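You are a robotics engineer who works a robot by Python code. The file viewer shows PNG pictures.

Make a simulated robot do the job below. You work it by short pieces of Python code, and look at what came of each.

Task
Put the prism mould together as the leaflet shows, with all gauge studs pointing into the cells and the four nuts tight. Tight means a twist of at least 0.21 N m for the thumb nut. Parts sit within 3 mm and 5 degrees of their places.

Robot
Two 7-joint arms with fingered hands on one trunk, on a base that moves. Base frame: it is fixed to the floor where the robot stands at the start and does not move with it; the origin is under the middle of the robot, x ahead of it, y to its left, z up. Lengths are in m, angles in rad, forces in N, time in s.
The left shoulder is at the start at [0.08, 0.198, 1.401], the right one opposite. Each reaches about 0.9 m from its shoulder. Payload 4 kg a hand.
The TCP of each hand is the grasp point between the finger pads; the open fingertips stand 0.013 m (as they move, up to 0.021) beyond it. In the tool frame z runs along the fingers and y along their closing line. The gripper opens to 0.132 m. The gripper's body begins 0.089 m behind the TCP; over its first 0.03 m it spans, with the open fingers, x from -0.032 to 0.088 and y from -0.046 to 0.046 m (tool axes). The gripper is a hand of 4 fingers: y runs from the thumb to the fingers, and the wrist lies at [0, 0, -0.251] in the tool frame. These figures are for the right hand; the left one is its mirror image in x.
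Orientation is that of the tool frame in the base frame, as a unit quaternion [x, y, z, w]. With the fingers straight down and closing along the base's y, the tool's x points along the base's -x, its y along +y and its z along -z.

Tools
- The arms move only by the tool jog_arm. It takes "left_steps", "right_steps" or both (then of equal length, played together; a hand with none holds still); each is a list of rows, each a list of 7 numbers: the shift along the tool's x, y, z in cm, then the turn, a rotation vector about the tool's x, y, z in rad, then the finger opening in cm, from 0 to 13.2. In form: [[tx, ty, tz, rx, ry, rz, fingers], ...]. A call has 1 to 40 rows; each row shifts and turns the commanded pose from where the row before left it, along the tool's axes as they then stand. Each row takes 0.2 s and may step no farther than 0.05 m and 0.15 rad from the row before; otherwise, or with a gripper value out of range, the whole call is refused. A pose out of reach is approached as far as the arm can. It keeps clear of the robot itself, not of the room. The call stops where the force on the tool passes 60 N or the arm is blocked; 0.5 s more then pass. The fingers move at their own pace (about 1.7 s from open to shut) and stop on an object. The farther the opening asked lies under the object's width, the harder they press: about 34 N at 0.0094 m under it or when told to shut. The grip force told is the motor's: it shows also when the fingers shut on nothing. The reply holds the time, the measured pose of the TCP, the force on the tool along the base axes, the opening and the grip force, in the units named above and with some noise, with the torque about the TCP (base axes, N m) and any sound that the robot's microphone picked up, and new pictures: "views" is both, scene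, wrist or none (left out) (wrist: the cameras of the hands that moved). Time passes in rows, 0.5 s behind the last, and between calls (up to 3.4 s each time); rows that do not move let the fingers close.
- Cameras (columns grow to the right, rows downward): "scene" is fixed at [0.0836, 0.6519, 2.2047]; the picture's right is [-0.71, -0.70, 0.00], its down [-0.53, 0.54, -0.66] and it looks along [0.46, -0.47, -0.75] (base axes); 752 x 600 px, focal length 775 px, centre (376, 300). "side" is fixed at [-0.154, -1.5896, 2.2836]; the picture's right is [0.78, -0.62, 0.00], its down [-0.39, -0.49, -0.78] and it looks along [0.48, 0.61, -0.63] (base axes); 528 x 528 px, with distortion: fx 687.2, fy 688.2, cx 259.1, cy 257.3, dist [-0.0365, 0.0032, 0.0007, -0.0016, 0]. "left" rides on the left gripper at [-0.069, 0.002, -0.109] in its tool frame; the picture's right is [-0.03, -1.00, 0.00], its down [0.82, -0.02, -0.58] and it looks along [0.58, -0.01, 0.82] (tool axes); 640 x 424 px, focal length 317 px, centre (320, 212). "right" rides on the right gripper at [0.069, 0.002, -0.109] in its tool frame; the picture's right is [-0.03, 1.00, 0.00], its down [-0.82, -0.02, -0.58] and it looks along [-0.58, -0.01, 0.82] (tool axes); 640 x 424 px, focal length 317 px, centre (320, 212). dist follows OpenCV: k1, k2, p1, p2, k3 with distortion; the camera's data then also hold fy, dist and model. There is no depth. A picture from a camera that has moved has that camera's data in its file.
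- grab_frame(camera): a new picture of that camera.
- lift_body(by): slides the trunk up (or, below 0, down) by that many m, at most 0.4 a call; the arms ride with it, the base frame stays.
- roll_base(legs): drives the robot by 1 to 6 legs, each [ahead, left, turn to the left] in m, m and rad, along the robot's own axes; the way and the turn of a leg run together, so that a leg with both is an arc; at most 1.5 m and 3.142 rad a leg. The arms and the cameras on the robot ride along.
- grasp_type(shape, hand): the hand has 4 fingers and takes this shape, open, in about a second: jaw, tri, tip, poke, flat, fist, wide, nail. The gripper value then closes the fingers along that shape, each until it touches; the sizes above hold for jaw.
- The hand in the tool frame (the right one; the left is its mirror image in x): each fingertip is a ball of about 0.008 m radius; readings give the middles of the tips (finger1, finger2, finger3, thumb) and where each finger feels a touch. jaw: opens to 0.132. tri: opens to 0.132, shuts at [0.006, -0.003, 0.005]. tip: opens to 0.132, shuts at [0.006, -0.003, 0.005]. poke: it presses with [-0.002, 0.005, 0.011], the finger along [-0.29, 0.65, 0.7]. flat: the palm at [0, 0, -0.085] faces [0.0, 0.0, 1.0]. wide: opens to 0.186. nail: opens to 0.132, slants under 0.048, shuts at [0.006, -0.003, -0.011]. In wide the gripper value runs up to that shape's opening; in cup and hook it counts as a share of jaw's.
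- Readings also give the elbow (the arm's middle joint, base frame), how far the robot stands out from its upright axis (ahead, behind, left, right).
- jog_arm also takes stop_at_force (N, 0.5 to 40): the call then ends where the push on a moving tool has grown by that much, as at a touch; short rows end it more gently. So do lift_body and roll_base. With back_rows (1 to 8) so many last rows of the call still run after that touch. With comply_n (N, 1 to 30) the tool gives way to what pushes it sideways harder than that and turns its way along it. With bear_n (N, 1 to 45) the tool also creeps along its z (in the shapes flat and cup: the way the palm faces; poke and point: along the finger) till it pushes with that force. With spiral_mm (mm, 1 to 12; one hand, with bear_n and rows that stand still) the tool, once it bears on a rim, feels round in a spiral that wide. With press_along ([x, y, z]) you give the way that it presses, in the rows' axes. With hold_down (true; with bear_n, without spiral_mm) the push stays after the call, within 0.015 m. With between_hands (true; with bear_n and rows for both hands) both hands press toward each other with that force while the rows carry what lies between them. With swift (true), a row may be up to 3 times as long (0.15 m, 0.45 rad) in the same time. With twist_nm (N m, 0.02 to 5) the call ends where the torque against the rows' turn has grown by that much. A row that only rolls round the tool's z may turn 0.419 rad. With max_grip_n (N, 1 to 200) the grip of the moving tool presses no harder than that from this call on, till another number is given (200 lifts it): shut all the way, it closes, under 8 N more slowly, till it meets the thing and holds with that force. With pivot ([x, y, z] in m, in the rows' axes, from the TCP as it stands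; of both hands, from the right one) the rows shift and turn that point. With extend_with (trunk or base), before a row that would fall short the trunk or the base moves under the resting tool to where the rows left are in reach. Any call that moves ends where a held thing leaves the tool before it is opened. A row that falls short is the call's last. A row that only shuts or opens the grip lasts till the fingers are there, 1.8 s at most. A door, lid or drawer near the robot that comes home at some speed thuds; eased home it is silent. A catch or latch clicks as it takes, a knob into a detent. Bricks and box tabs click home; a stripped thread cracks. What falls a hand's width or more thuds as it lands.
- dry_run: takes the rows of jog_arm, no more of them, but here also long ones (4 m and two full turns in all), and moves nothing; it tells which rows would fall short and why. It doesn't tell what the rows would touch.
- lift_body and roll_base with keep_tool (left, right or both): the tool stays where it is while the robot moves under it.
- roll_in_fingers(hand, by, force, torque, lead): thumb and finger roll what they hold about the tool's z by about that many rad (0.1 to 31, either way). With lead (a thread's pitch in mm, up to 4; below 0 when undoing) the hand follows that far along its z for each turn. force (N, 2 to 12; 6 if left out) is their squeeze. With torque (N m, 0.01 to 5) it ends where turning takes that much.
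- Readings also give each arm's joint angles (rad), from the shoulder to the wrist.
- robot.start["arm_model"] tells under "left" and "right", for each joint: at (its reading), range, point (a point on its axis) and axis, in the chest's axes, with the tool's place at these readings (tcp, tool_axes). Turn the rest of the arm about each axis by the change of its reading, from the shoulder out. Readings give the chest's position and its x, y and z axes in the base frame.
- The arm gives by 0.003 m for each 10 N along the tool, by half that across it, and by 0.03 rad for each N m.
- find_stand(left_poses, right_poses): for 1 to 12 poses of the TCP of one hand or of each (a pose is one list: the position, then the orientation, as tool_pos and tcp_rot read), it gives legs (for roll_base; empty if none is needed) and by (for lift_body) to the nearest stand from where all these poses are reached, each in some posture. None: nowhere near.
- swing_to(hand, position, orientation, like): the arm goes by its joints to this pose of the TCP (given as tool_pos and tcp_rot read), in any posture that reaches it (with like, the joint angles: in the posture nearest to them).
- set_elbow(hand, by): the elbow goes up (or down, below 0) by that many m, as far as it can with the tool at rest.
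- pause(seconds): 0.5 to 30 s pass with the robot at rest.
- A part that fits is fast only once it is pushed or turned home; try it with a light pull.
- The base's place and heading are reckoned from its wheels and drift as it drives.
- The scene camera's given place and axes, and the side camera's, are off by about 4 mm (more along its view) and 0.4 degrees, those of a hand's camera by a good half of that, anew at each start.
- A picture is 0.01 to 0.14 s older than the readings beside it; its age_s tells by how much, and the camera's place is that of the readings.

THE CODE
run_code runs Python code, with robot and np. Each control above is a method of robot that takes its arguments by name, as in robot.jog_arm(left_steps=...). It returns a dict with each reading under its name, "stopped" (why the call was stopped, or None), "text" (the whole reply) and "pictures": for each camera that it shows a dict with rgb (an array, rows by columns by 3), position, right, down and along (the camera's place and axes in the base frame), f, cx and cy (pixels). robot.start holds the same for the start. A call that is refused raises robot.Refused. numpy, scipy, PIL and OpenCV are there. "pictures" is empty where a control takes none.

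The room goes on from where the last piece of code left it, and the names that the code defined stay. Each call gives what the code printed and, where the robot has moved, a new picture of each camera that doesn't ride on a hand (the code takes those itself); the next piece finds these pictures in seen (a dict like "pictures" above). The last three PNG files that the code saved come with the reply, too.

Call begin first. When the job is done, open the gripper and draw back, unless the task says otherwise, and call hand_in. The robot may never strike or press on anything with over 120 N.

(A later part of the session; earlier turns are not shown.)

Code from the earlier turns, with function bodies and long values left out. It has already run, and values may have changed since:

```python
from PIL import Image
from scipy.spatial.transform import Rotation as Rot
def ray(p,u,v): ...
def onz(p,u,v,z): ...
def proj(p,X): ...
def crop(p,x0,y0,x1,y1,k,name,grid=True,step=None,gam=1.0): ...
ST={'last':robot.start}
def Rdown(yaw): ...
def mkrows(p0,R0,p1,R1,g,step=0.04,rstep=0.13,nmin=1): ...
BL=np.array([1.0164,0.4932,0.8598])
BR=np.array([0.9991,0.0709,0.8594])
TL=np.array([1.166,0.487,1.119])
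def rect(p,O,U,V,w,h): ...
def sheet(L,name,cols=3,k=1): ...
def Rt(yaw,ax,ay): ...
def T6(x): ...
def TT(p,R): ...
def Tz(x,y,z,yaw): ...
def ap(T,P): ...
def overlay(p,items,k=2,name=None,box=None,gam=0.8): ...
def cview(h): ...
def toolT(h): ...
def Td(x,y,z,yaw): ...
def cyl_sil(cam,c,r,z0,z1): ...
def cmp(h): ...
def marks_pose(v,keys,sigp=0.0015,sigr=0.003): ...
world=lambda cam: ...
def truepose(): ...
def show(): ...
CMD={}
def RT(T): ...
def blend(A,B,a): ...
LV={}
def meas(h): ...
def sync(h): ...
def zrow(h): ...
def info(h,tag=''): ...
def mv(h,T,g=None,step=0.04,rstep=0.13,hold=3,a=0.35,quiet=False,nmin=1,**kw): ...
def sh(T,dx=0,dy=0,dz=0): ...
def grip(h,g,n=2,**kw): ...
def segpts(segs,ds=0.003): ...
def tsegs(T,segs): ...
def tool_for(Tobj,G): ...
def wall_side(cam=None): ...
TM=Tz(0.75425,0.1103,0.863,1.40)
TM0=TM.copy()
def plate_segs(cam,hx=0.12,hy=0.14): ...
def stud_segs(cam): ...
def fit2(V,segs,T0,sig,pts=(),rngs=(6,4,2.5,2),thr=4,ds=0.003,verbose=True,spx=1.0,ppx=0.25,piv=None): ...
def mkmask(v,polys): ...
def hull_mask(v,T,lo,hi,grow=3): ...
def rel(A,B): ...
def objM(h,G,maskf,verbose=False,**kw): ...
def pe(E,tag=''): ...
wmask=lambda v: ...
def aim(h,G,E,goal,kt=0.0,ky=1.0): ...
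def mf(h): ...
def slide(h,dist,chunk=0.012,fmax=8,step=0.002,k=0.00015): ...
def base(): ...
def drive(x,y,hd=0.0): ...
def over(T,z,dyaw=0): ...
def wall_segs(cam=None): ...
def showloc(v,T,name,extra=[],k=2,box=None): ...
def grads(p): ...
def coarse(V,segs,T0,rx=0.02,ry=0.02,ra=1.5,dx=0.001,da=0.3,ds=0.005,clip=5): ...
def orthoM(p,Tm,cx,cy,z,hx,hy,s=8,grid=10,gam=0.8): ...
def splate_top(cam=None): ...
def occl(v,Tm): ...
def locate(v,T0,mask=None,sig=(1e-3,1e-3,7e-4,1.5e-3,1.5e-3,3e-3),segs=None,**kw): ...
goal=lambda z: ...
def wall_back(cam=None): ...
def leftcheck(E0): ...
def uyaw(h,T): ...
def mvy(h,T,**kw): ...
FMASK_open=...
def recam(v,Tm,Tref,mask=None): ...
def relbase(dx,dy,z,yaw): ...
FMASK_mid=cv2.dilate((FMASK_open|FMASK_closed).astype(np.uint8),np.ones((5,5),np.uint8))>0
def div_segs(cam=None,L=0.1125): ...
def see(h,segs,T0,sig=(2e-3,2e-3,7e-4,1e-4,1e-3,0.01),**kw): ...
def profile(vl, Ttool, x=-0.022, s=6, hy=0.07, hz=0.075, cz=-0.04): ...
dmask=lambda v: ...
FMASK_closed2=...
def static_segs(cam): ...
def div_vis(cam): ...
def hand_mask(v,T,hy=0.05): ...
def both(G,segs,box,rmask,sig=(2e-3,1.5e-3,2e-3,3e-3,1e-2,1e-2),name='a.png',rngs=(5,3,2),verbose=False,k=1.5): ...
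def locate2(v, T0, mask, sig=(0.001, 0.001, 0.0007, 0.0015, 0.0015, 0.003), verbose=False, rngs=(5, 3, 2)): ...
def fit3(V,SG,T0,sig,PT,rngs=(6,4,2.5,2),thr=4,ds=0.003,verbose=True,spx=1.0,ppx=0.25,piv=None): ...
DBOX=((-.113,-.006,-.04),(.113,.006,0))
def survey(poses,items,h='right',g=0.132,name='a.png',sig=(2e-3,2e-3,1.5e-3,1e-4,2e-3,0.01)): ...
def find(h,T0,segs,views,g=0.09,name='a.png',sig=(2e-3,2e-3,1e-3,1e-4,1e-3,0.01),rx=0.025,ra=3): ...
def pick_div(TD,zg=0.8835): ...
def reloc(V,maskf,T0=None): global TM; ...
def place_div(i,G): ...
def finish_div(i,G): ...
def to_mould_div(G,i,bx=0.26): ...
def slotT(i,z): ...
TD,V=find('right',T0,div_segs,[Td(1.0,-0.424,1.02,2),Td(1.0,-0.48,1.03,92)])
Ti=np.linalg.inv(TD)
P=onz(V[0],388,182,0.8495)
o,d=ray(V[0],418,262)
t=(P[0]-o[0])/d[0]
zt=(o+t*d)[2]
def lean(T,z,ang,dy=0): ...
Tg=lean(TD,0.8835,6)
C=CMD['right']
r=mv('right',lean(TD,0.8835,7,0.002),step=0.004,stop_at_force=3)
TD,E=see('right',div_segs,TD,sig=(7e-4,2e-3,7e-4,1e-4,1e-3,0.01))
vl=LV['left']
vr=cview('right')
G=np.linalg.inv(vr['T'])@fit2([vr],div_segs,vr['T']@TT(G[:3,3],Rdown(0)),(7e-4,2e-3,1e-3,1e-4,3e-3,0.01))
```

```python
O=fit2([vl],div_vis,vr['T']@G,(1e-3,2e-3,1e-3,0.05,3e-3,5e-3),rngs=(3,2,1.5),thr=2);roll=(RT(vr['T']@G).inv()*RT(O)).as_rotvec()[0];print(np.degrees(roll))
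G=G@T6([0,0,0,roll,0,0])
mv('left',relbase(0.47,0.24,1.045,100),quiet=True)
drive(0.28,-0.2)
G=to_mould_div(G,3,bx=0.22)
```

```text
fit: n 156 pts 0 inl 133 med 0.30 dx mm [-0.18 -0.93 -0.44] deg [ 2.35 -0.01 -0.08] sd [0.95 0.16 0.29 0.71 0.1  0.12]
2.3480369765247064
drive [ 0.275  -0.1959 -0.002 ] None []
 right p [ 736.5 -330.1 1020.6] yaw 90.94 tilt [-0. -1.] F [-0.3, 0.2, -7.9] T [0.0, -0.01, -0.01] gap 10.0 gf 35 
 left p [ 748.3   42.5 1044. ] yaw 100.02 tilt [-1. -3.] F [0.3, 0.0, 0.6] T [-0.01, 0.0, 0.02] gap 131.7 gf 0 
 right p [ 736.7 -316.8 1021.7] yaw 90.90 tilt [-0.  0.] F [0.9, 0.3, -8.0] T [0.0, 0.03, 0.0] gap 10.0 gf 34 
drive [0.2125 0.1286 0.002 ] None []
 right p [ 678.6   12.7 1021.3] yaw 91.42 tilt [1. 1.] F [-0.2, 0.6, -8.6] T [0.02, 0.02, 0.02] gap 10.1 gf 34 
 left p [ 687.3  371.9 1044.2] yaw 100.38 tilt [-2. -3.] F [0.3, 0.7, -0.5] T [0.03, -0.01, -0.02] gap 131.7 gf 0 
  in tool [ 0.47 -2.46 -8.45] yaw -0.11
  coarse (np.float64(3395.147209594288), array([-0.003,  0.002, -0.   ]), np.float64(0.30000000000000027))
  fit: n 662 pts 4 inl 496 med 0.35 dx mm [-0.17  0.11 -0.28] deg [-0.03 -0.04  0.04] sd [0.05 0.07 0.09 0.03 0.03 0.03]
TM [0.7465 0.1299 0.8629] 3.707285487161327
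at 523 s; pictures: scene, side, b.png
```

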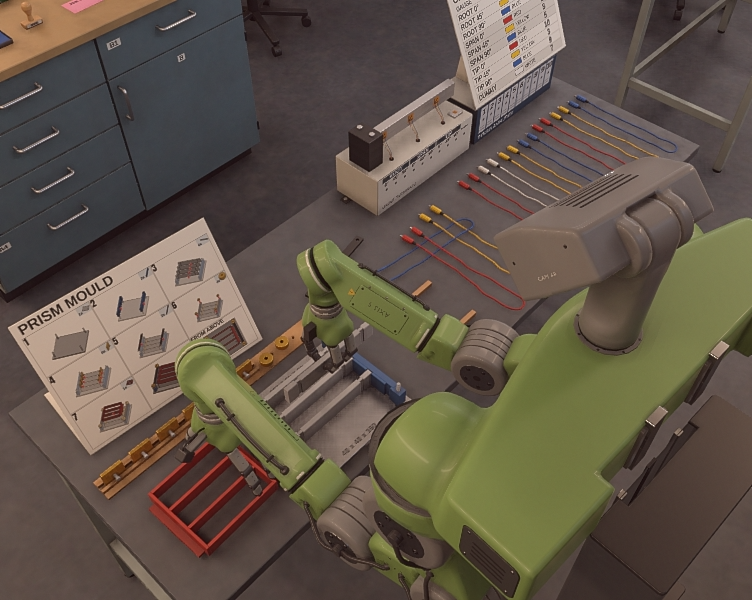

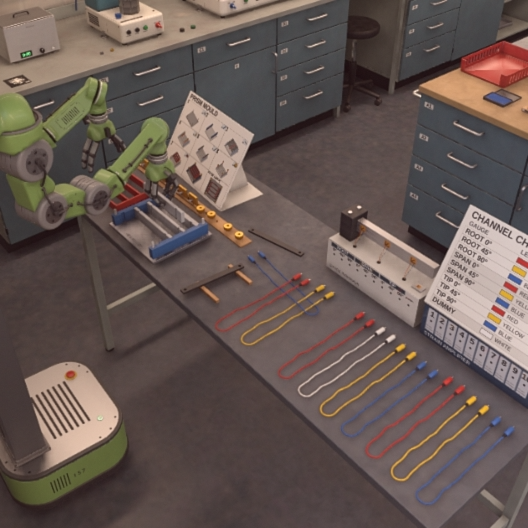

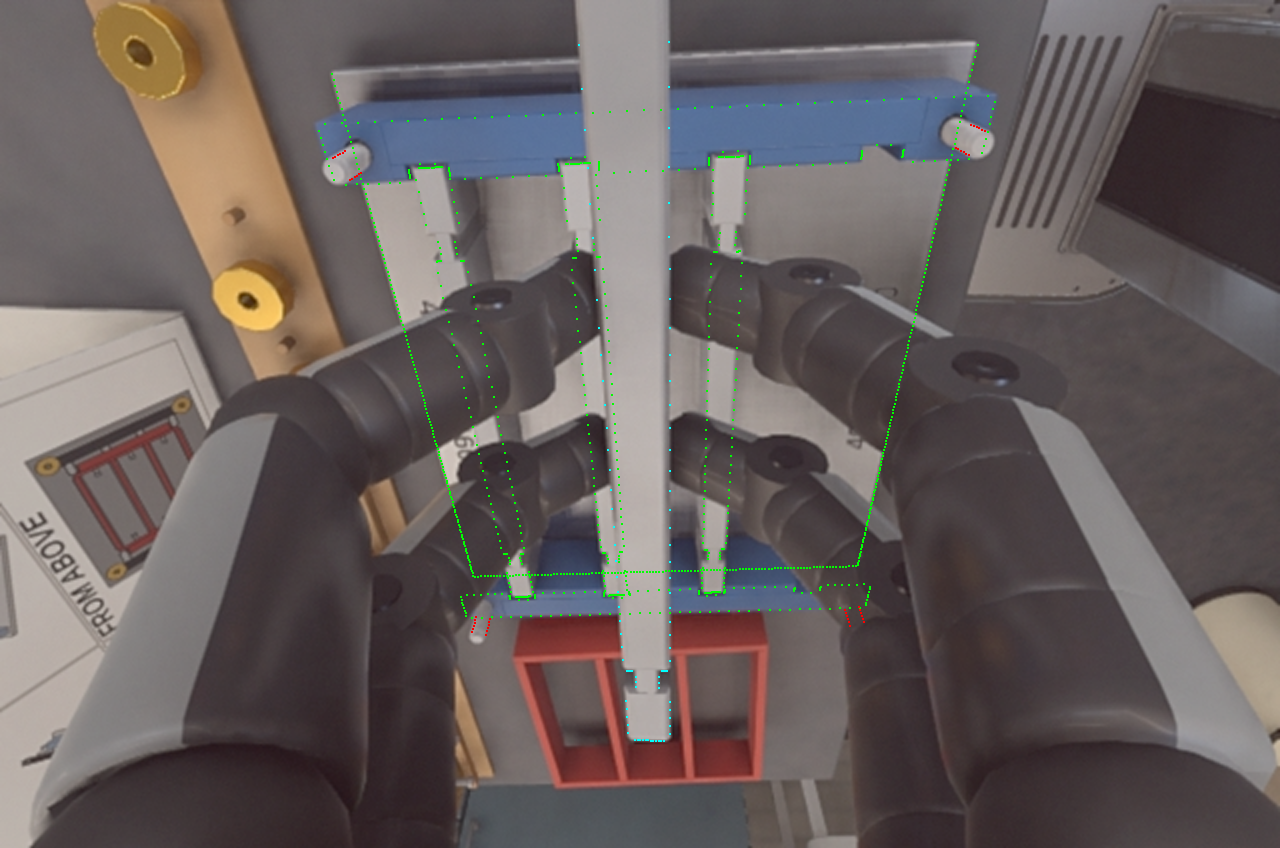

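```python
G=G@T6([0,0,0,-np.radians(0.5),0,0]);i=3
mv('right',tool_for(TM@slotT(i,0.115),G),step=0.02,quiet=True)
r=mv('right',tool_for(TM@slotT(i,0.089),G),step=0.005,stop_at_force=4);assert not r['stopped']
mv('left',TM@Td(-0.075,0.205,0.115,90),hold=5,quiet=True)
E,G=both(G,div_vis,DBOX,FMASK_closed2,sig=(1.5e-3,1e-3,1.5e-3,2e-2,6e-3,1e-2),verbose=True);D=np.linalg.inv(slotT(i,0))@E;pe(D,'err')
vl=cview('left');u,w=proj(vl,ap(TM@E,[0.1125,0,-0.03]))[0];crop(vl,u-40,w-45,u+40,w+55,10,'b.png',gam=0.7)
```

```text
right p [666.5 125.7 943.8] yaw 93.51 tilt [37.  2.] F [0.0, 0.6, -7.8] T [0.0, 0.05, 0.01] gap 10.2 gf 34 
  fit: n 158 pts 0 inl 97 med 0.46 dx mm [0.94 0.59 0.08] deg [ 0.06 -0.05 -0.11] sd [0.23 0.45 0.19 0.07 0.06 0.07]
  fit: n 316 pts 0 inl 241 med 0.28 dx mm [ 2.29 -1.17  0.06] deg [-0.03 -0.05 -0.1 ] sd [0.44 0.32 0.44 0.08 0.09 0.07]
  fit: n 153 pts 0 inl 119 med 0.31 dx mm [ 0.28  0.05 -0.43] deg [ 0.91 -0.12  0.01] sd [0.18 0.06 0.41 0.47 0.23 0.06]
err [ 0.6   1.09 88.82] [ 0.75 -0.22 -0.02]
at 529 s; pictures: scene, side, a.png, b.png
```

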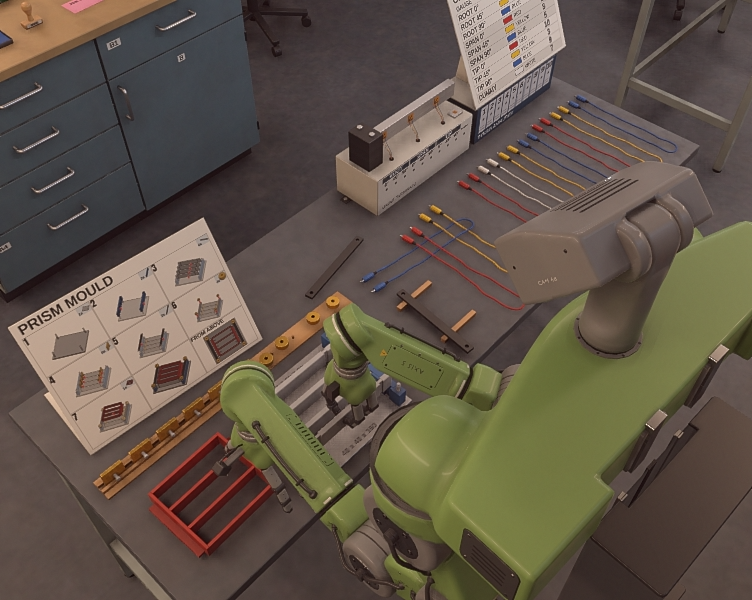

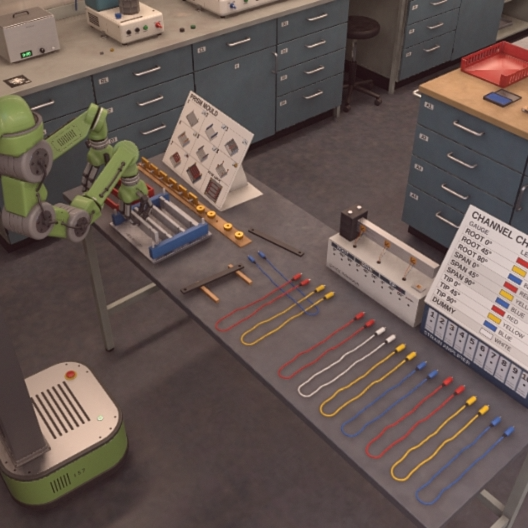

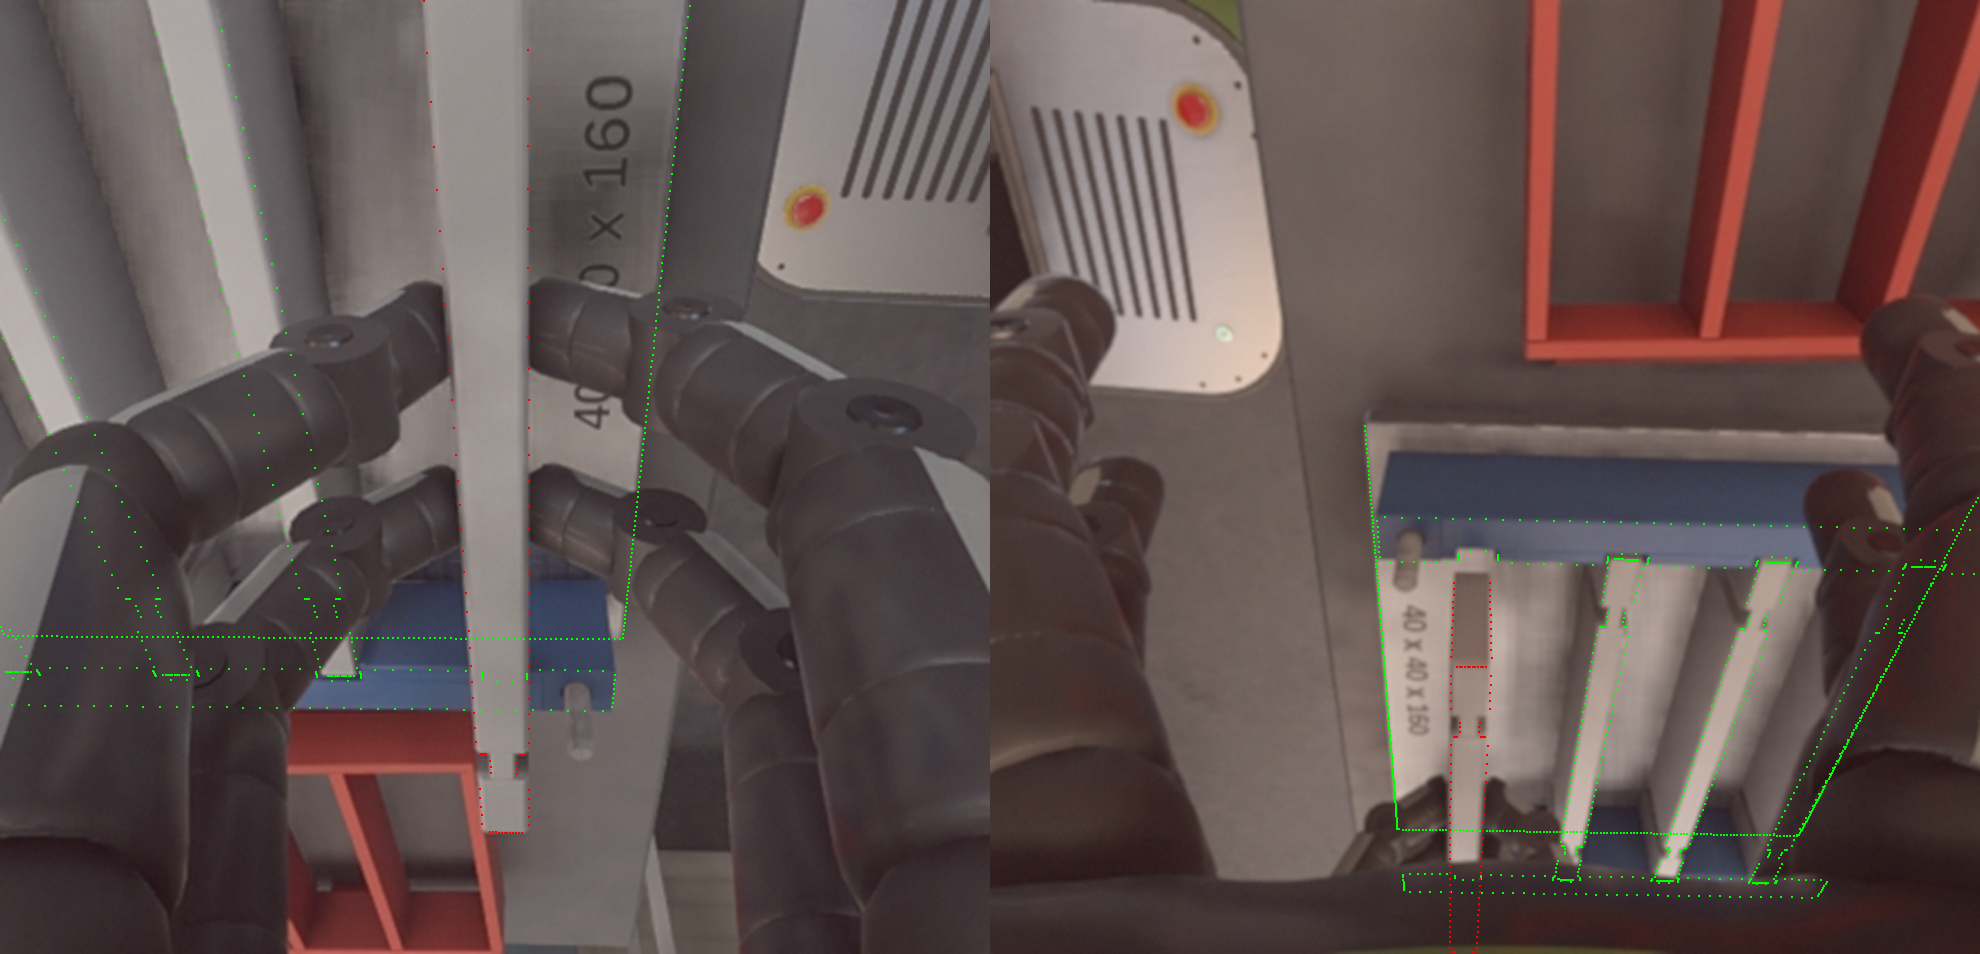

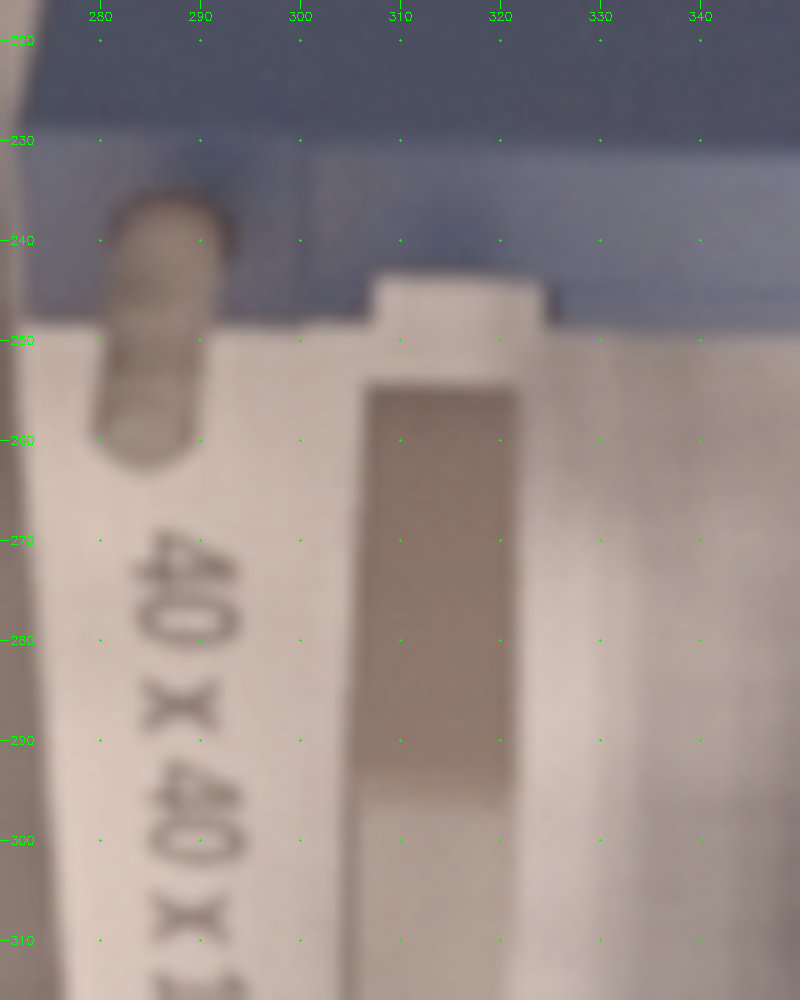

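```python
r=mv('right',aim('right',G,E,slotT(i,0.084),kt=0.7,ky=0.8),step=0.0025,a=0,stop_at_force=5);assert not r['stopped']
E,G=both(G,div_vis,DBOX,FMASK_closed2,sig=(7e-4,1e-3,7e-4,1e-2,3e-3,1e-2));D=np.linalg.inv(slotT(i,0))@E;pe(D,'err')
assert np.abs(D[:2,3]).max()<0.002
r=mv('right',aim('right',G,E,slotT(i,0.070),kt=0.3,ky=0.5),step=0.002,a=0,stop_at_force=5);print(mf('right'));assert not r['stopped']
finish_div(3,G)
```

```text
right p [666.2 124.9 938.9] yaw 93.55 tilt [47.  2.] F [0.8, -0.3, -7.6] T [-0.03, 0.04, 0.0] gap 10.2 gf 34 
err [ 0.17  0.66 84.16] [-0.06 -0.23 -0.12]
 right p [666.5 126.1 925.5] yaw 93.58 tilt [46.  2.] F [0.3, -1.3, -8.1] T [-0.01, 0.0, 0.02] gap 10.2 gf 34 
[-0.41 -0.18 -8.35]
 right p [667.1 125.4 912.9] yaw 93.55 tilt [46.  1.] F [-0.5, 0.4, -8.0] T [0.01, 0.03, 0.0] gap 10.2 gf 34 
 right p [666.1 125.6 900.6] yaw 93.50 tilt [45.  2.] F [1.7, 0.3, -8.1] T [-0.02, -0.01, -0.02] gap 10.1 gf 34 
  >> stopped in row 6 (right hand): the force on the tool changed by as much as was asked; the commanded pose now lies on the row's line, as far along as the tool got
 right p [666.7 125.5 895.8] yaw 93.57 tilt [44. -1.] F [-2.0, 0.7, -5.6] T [-0.07, 0.07, 0.03] gap 10.1 gf 34 stopped in row 6 (right hand): the force on the tool changed by as much as was asked; the commanded pose now lies on the row's line, as far along as the tool got
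err [ 0.68 -0.51 40.72] [0.23 0.03 0.1 ]
 right p [667.2 125.1 895.8] yaw 93.63 tilt [48. -0.] F [2.0, -0.9, 0.7] T [-0.08, 0.02, 0.02] gap 10.2 gf 34 
[ 0.36 -1.02  0.5 ]
grip right p [665.2 126.7 895.8] yaw 93.61 tilt [47.  2.] F [0.3, 0.8, -0.6] T [0.02, 0.0, 0.01] gap 22.5 gf 0 
  fit: n 258 pts 0 inl 209 med 0.28 dx mm [0.96 0.39 0.66] deg [ 0.   -0.05 -0.03] sd [0.1  0.07 0.16 0.01 0.08 0.06]
rel [0.96 0.39 0.66] [ 0.   -0.05 -0.03]
at 551 s; pictures: scene, side, a.png, c.png
```

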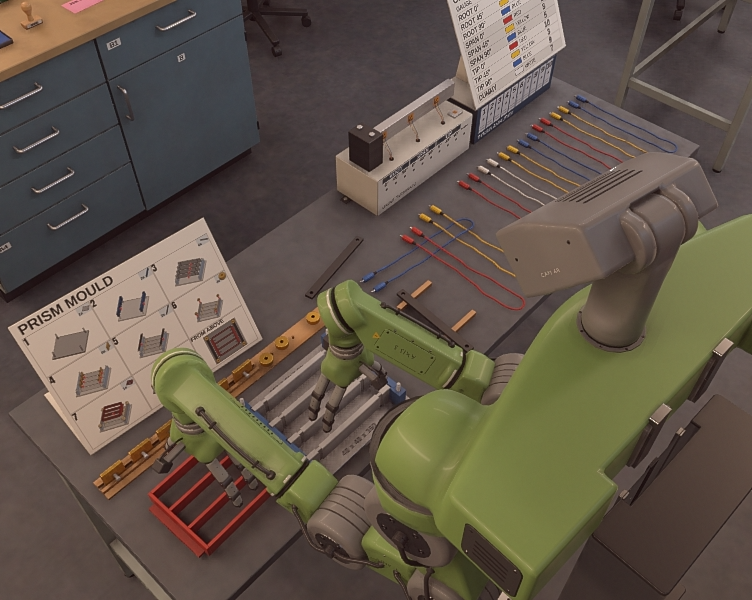

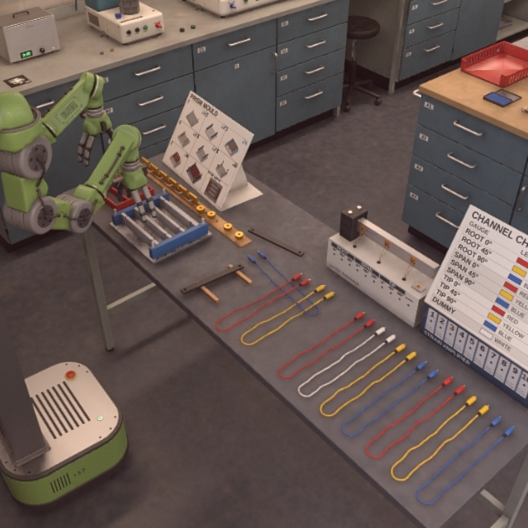

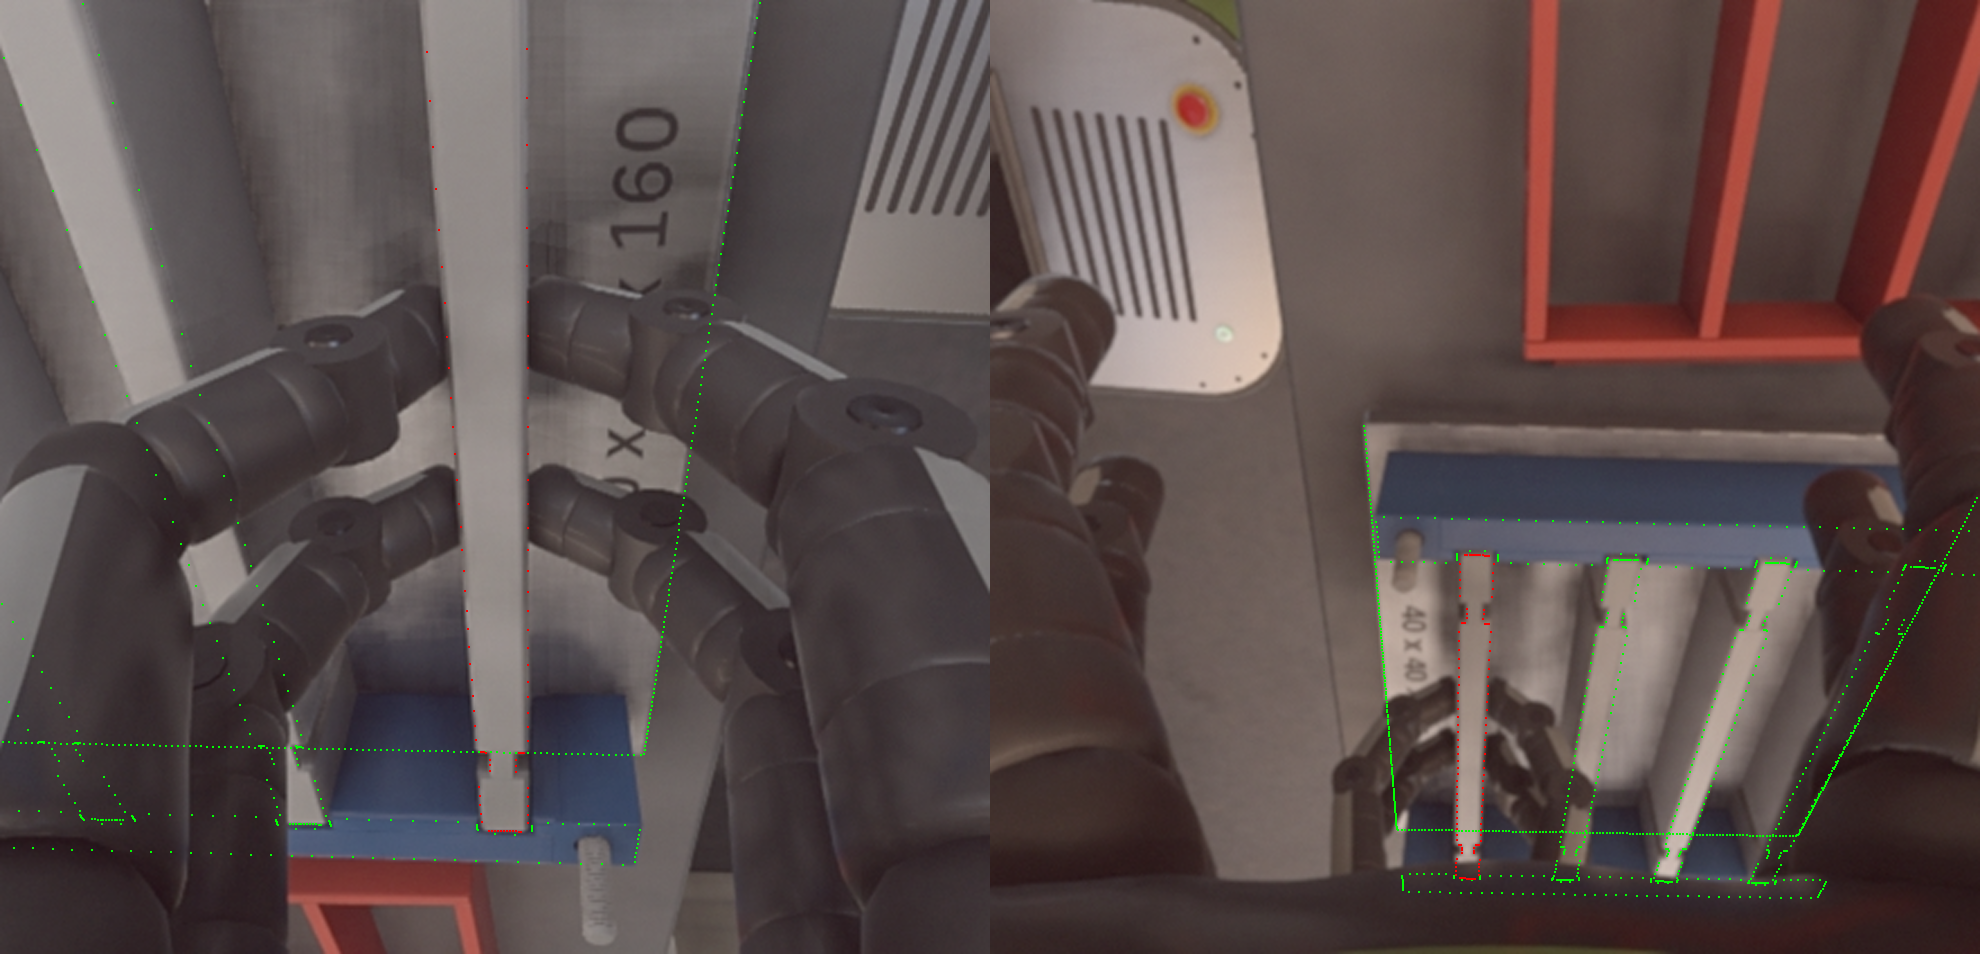

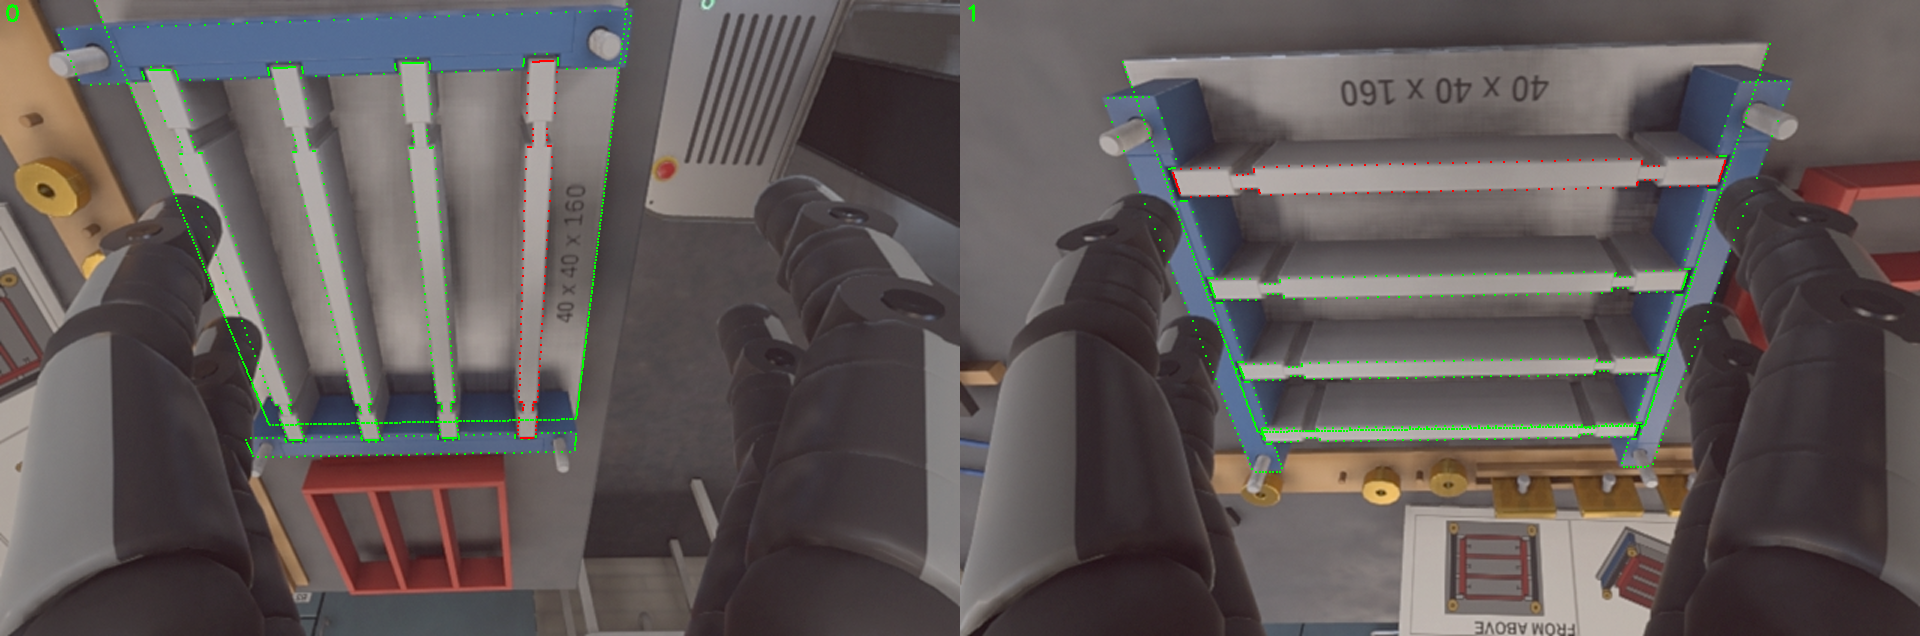

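```python
mv('right',relbase(0.44,-0.12,1.03,0),quiet=True);mv('left',relbase(0.44,0.26,1.04,110),quiet=True)
drive(0.34,0.195,0.065)
MARKS=['n1','n2','n3','n4','b2a']
omask=lambda v:FMASK_open
mv('right',TM@Td(0.0,-0.02,0.14,0),g=0.132,hold=4,quiet=True);va=LV['right']
mv('right',TM@Td(0.03,-0.06,0.15,90),hold=4,quiet=True);vb=LV['right']
reloc([va,vb],omask)
VP=[]
for T in [TM@Td(0.15,0.09,0.085,0),TM@TT([0.17,0.09,0.075],Rt(0,0,20)),TM@Td(0.18,0.07,0.075,90),TM@Td(0.17,0.10,0.09,45)]:
    mv('right',T,g=0.10,hold=4,quiet=True);VP.append(LV['right'])
sheet([crop(v,0,0,640,424,1.5,None) for v in VP],'a.png',cols=2)
```

```text
drive [0.3366 0.2033 0.064 ] None []
 right p [ 784.6  108.  1030. ] yaw 3.53 tilt [-3. -0.] F [-0.5, 0.3, -0.4] T [-0.01, -0.03, 0.0] gap 131.5 gf 0 
 left p [ 757.9  488.  1037.9] yaw 113.35 tilt [-2. -2.] F [0.3, 0.2, -0.8] T [0.02, 0.0, 0.01] gap 131.7 gf 0 
  coarse (np.float64(6936.9425110053935), array([0.001, 0.   , 0.   ]), np.float64(2.220446049250313e-16))
  fit: n 1443 pts 6 inl 938 med 0.44 dx mm [-0.41  0.8  -0.06] deg [-0.02  0.03  0.06] sd [0.04 0.05 0.06 0.03 0.03 0.02]
TM [0.747  0.1307 0.8629] 3.7709552846936862
at 575 s; pictures: scene, side, a.png
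```

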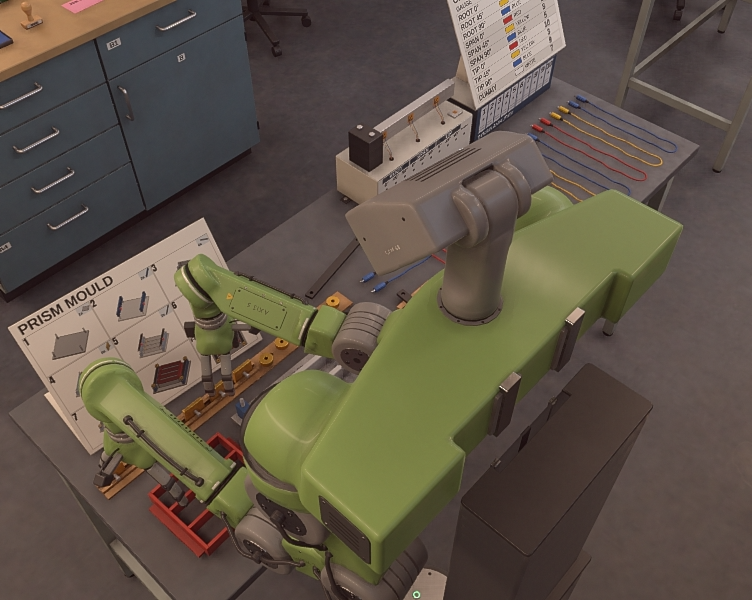

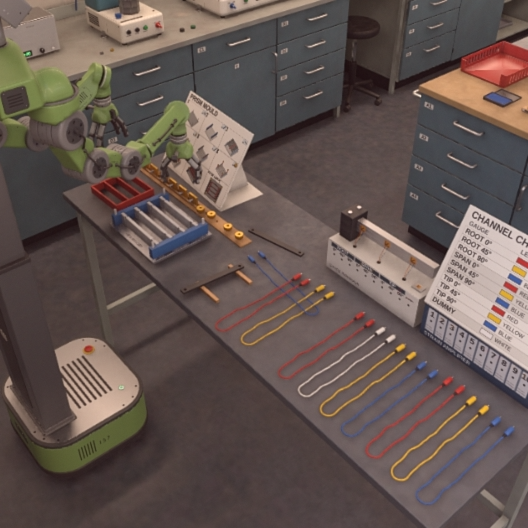

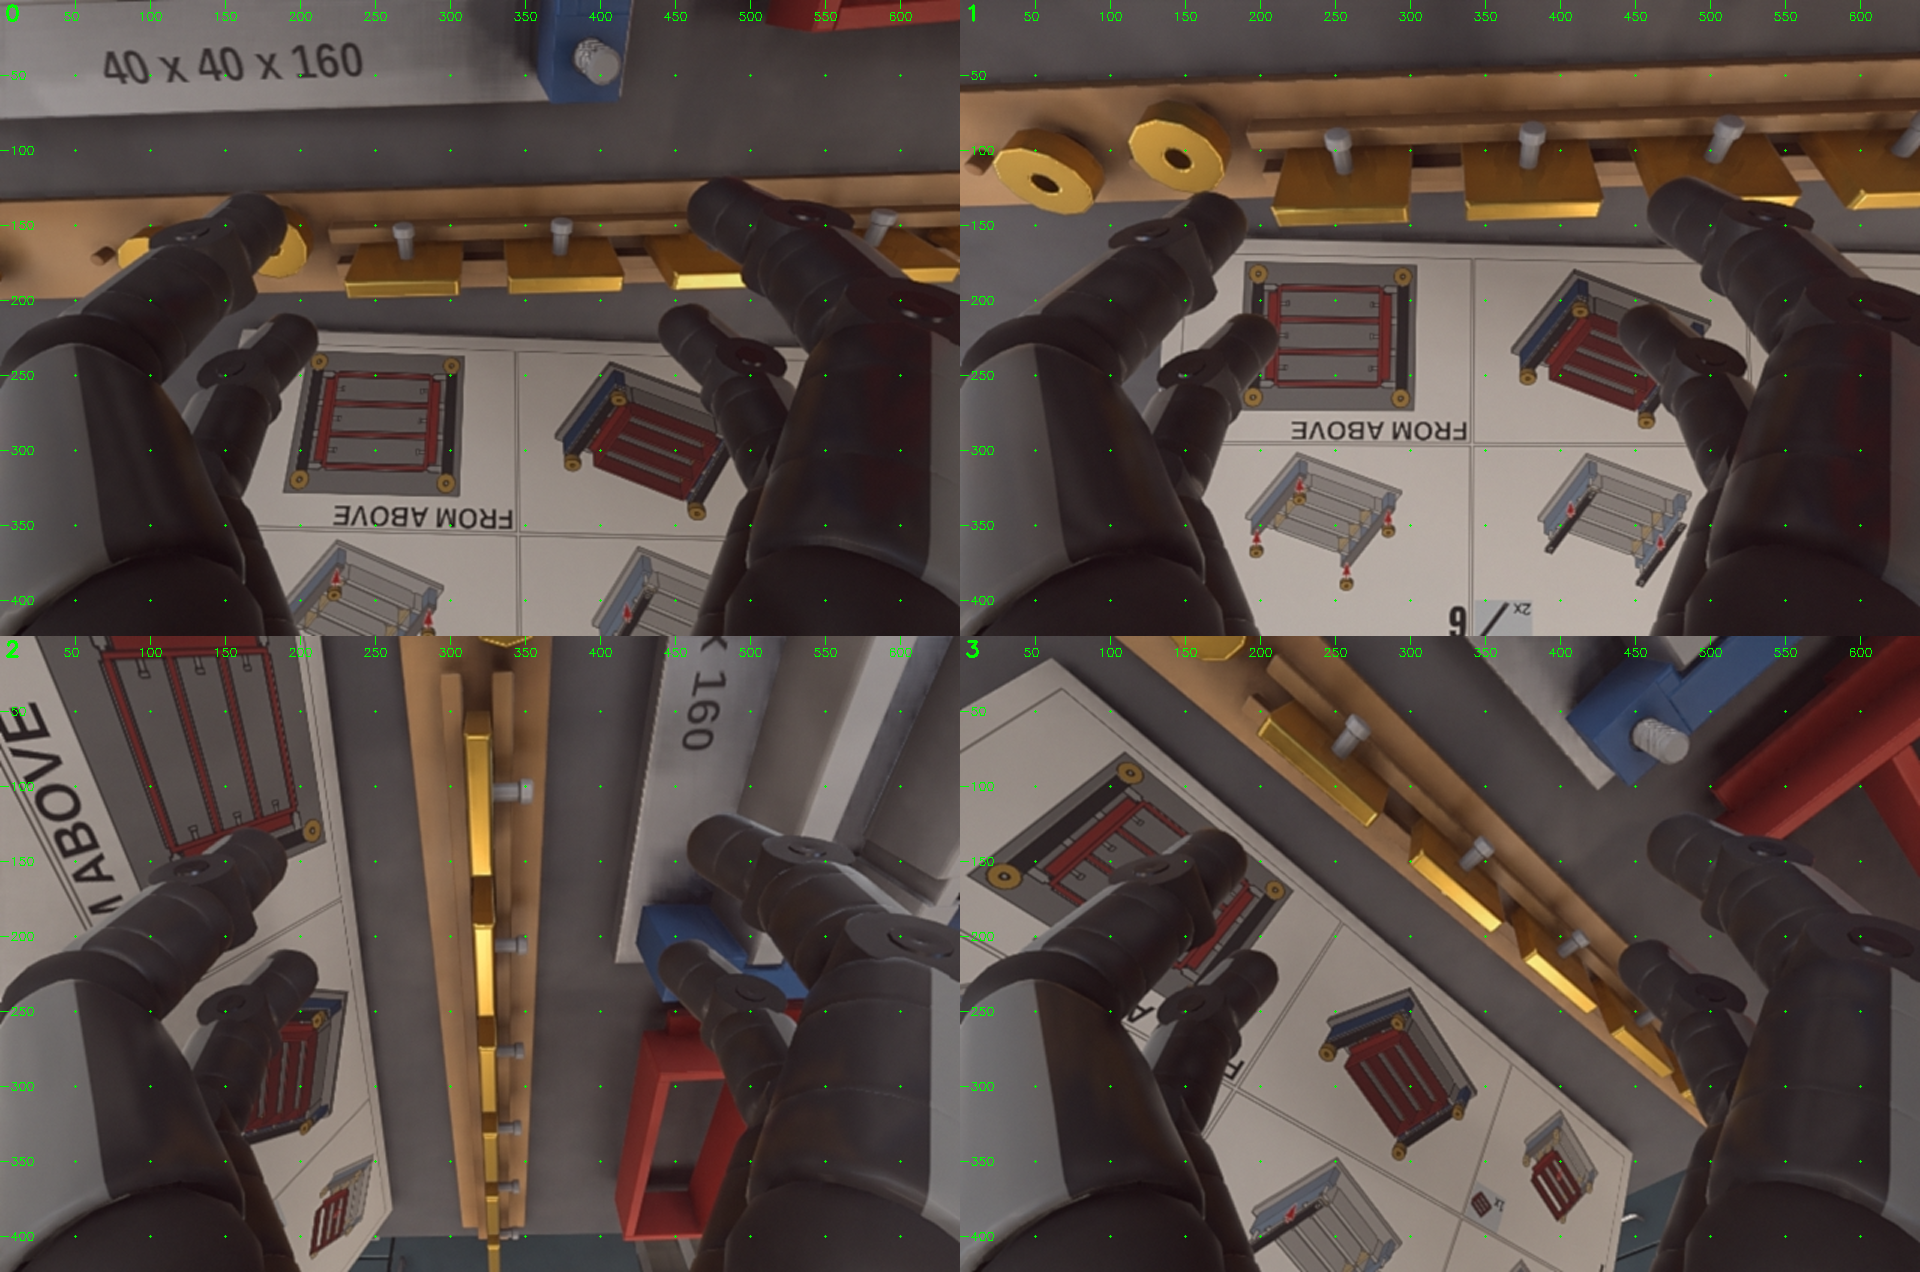

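```python
# plate frame: x along its width, y = stud direction, origin at the middle of the top face
def sp_segs(cam=None,w=0.0225,t=0.0036):
    s=[((-w+.002,sy*t,0),(w-.002,sy*t,0),14) for sy in(1,-1)]+[((sx*w,-t+.001,0),(sx*w,t-.001,0),7) for sx in(1,-1)]
    return s
SPM=[Tz(0.1812,0.0548+0.0645*i,0.032,90) for i in range(6)]
W=[dict(v,mask=FMASK_mid) for v in VP]
for i in range(3):
    T=fit2(W,sp_segs,TM@SPM[i],(2e-3,2e-3,2e-3,1e-4,1e-4,0.01),rngs=(3,2));SPM[i]=np.linalg.inv(TM)@T;pe(SPM[i])
Image.fromarray(np.hstack([orthoM(w,TM@SPM[0],0,0.005,0,0.035,0.022,s=11,grid=5) for w in VP])).save('a.png')
F=TM@SPM[0]@TT([0,0.0036,0],Rot.from_matrix(np.array([[0,0,1],[1,0,0],[0,1,0]]).T))
Image.fromarray(np.hstack([orthoM(w,F,-0.02,0,0,0.03,0.035,s=10,grid=5) for w in VP[:2]])).save('b.png')
Image.fromarray(rect(VP[1],*[ap(TM@np.linalg.inv(TM0),x) for x in (BL+(BR-BL)*0.64+(TL-BL)*0.30+[-0.012,0.004,-0.004],)],(TM@np.linalg.inv(TM0))[:3,:3]@((BR-BL)*0.36),(TM@np.linalg.inv(TM0))[:3,:3]@(-(TL-BL)*0.33),1300,850)).save('c.png')
```

```text
fit: n 86 pts 0 inl 62 med 0.24 dx mm [-0.41 -0.5  -2.54] deg [-0.    0.   -0.08] sd [0.1  0.11 0.32 0.01 0.01 0.34]
 [181.7   54.39  29.46] [-0.    0.   89.92]
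  fit: n 105 pts 0 inl 56 med 0.61 dx mm [ 0.14 -0.71 -2.43] deg [ 0.  -0.   0.1] sd [0.19 0.15 0.36 0.01 0.01 0.42]
 [181.91 119.44  29.57] [ 0.  -0.  90.1]
  fit: n 43 pts 0 inl 29 med 0.38 dx mm [-1.73 -0.53 -0.52] deg [-0.   -0.   -0.01] sd [0.82 0.22 0.65 0.01 0.01 0.5 ]
 [181.73 182.07  31.48] [ 0.   -0.   89.99]
at 575 s; pictures: a.png, b.png, c.png
```

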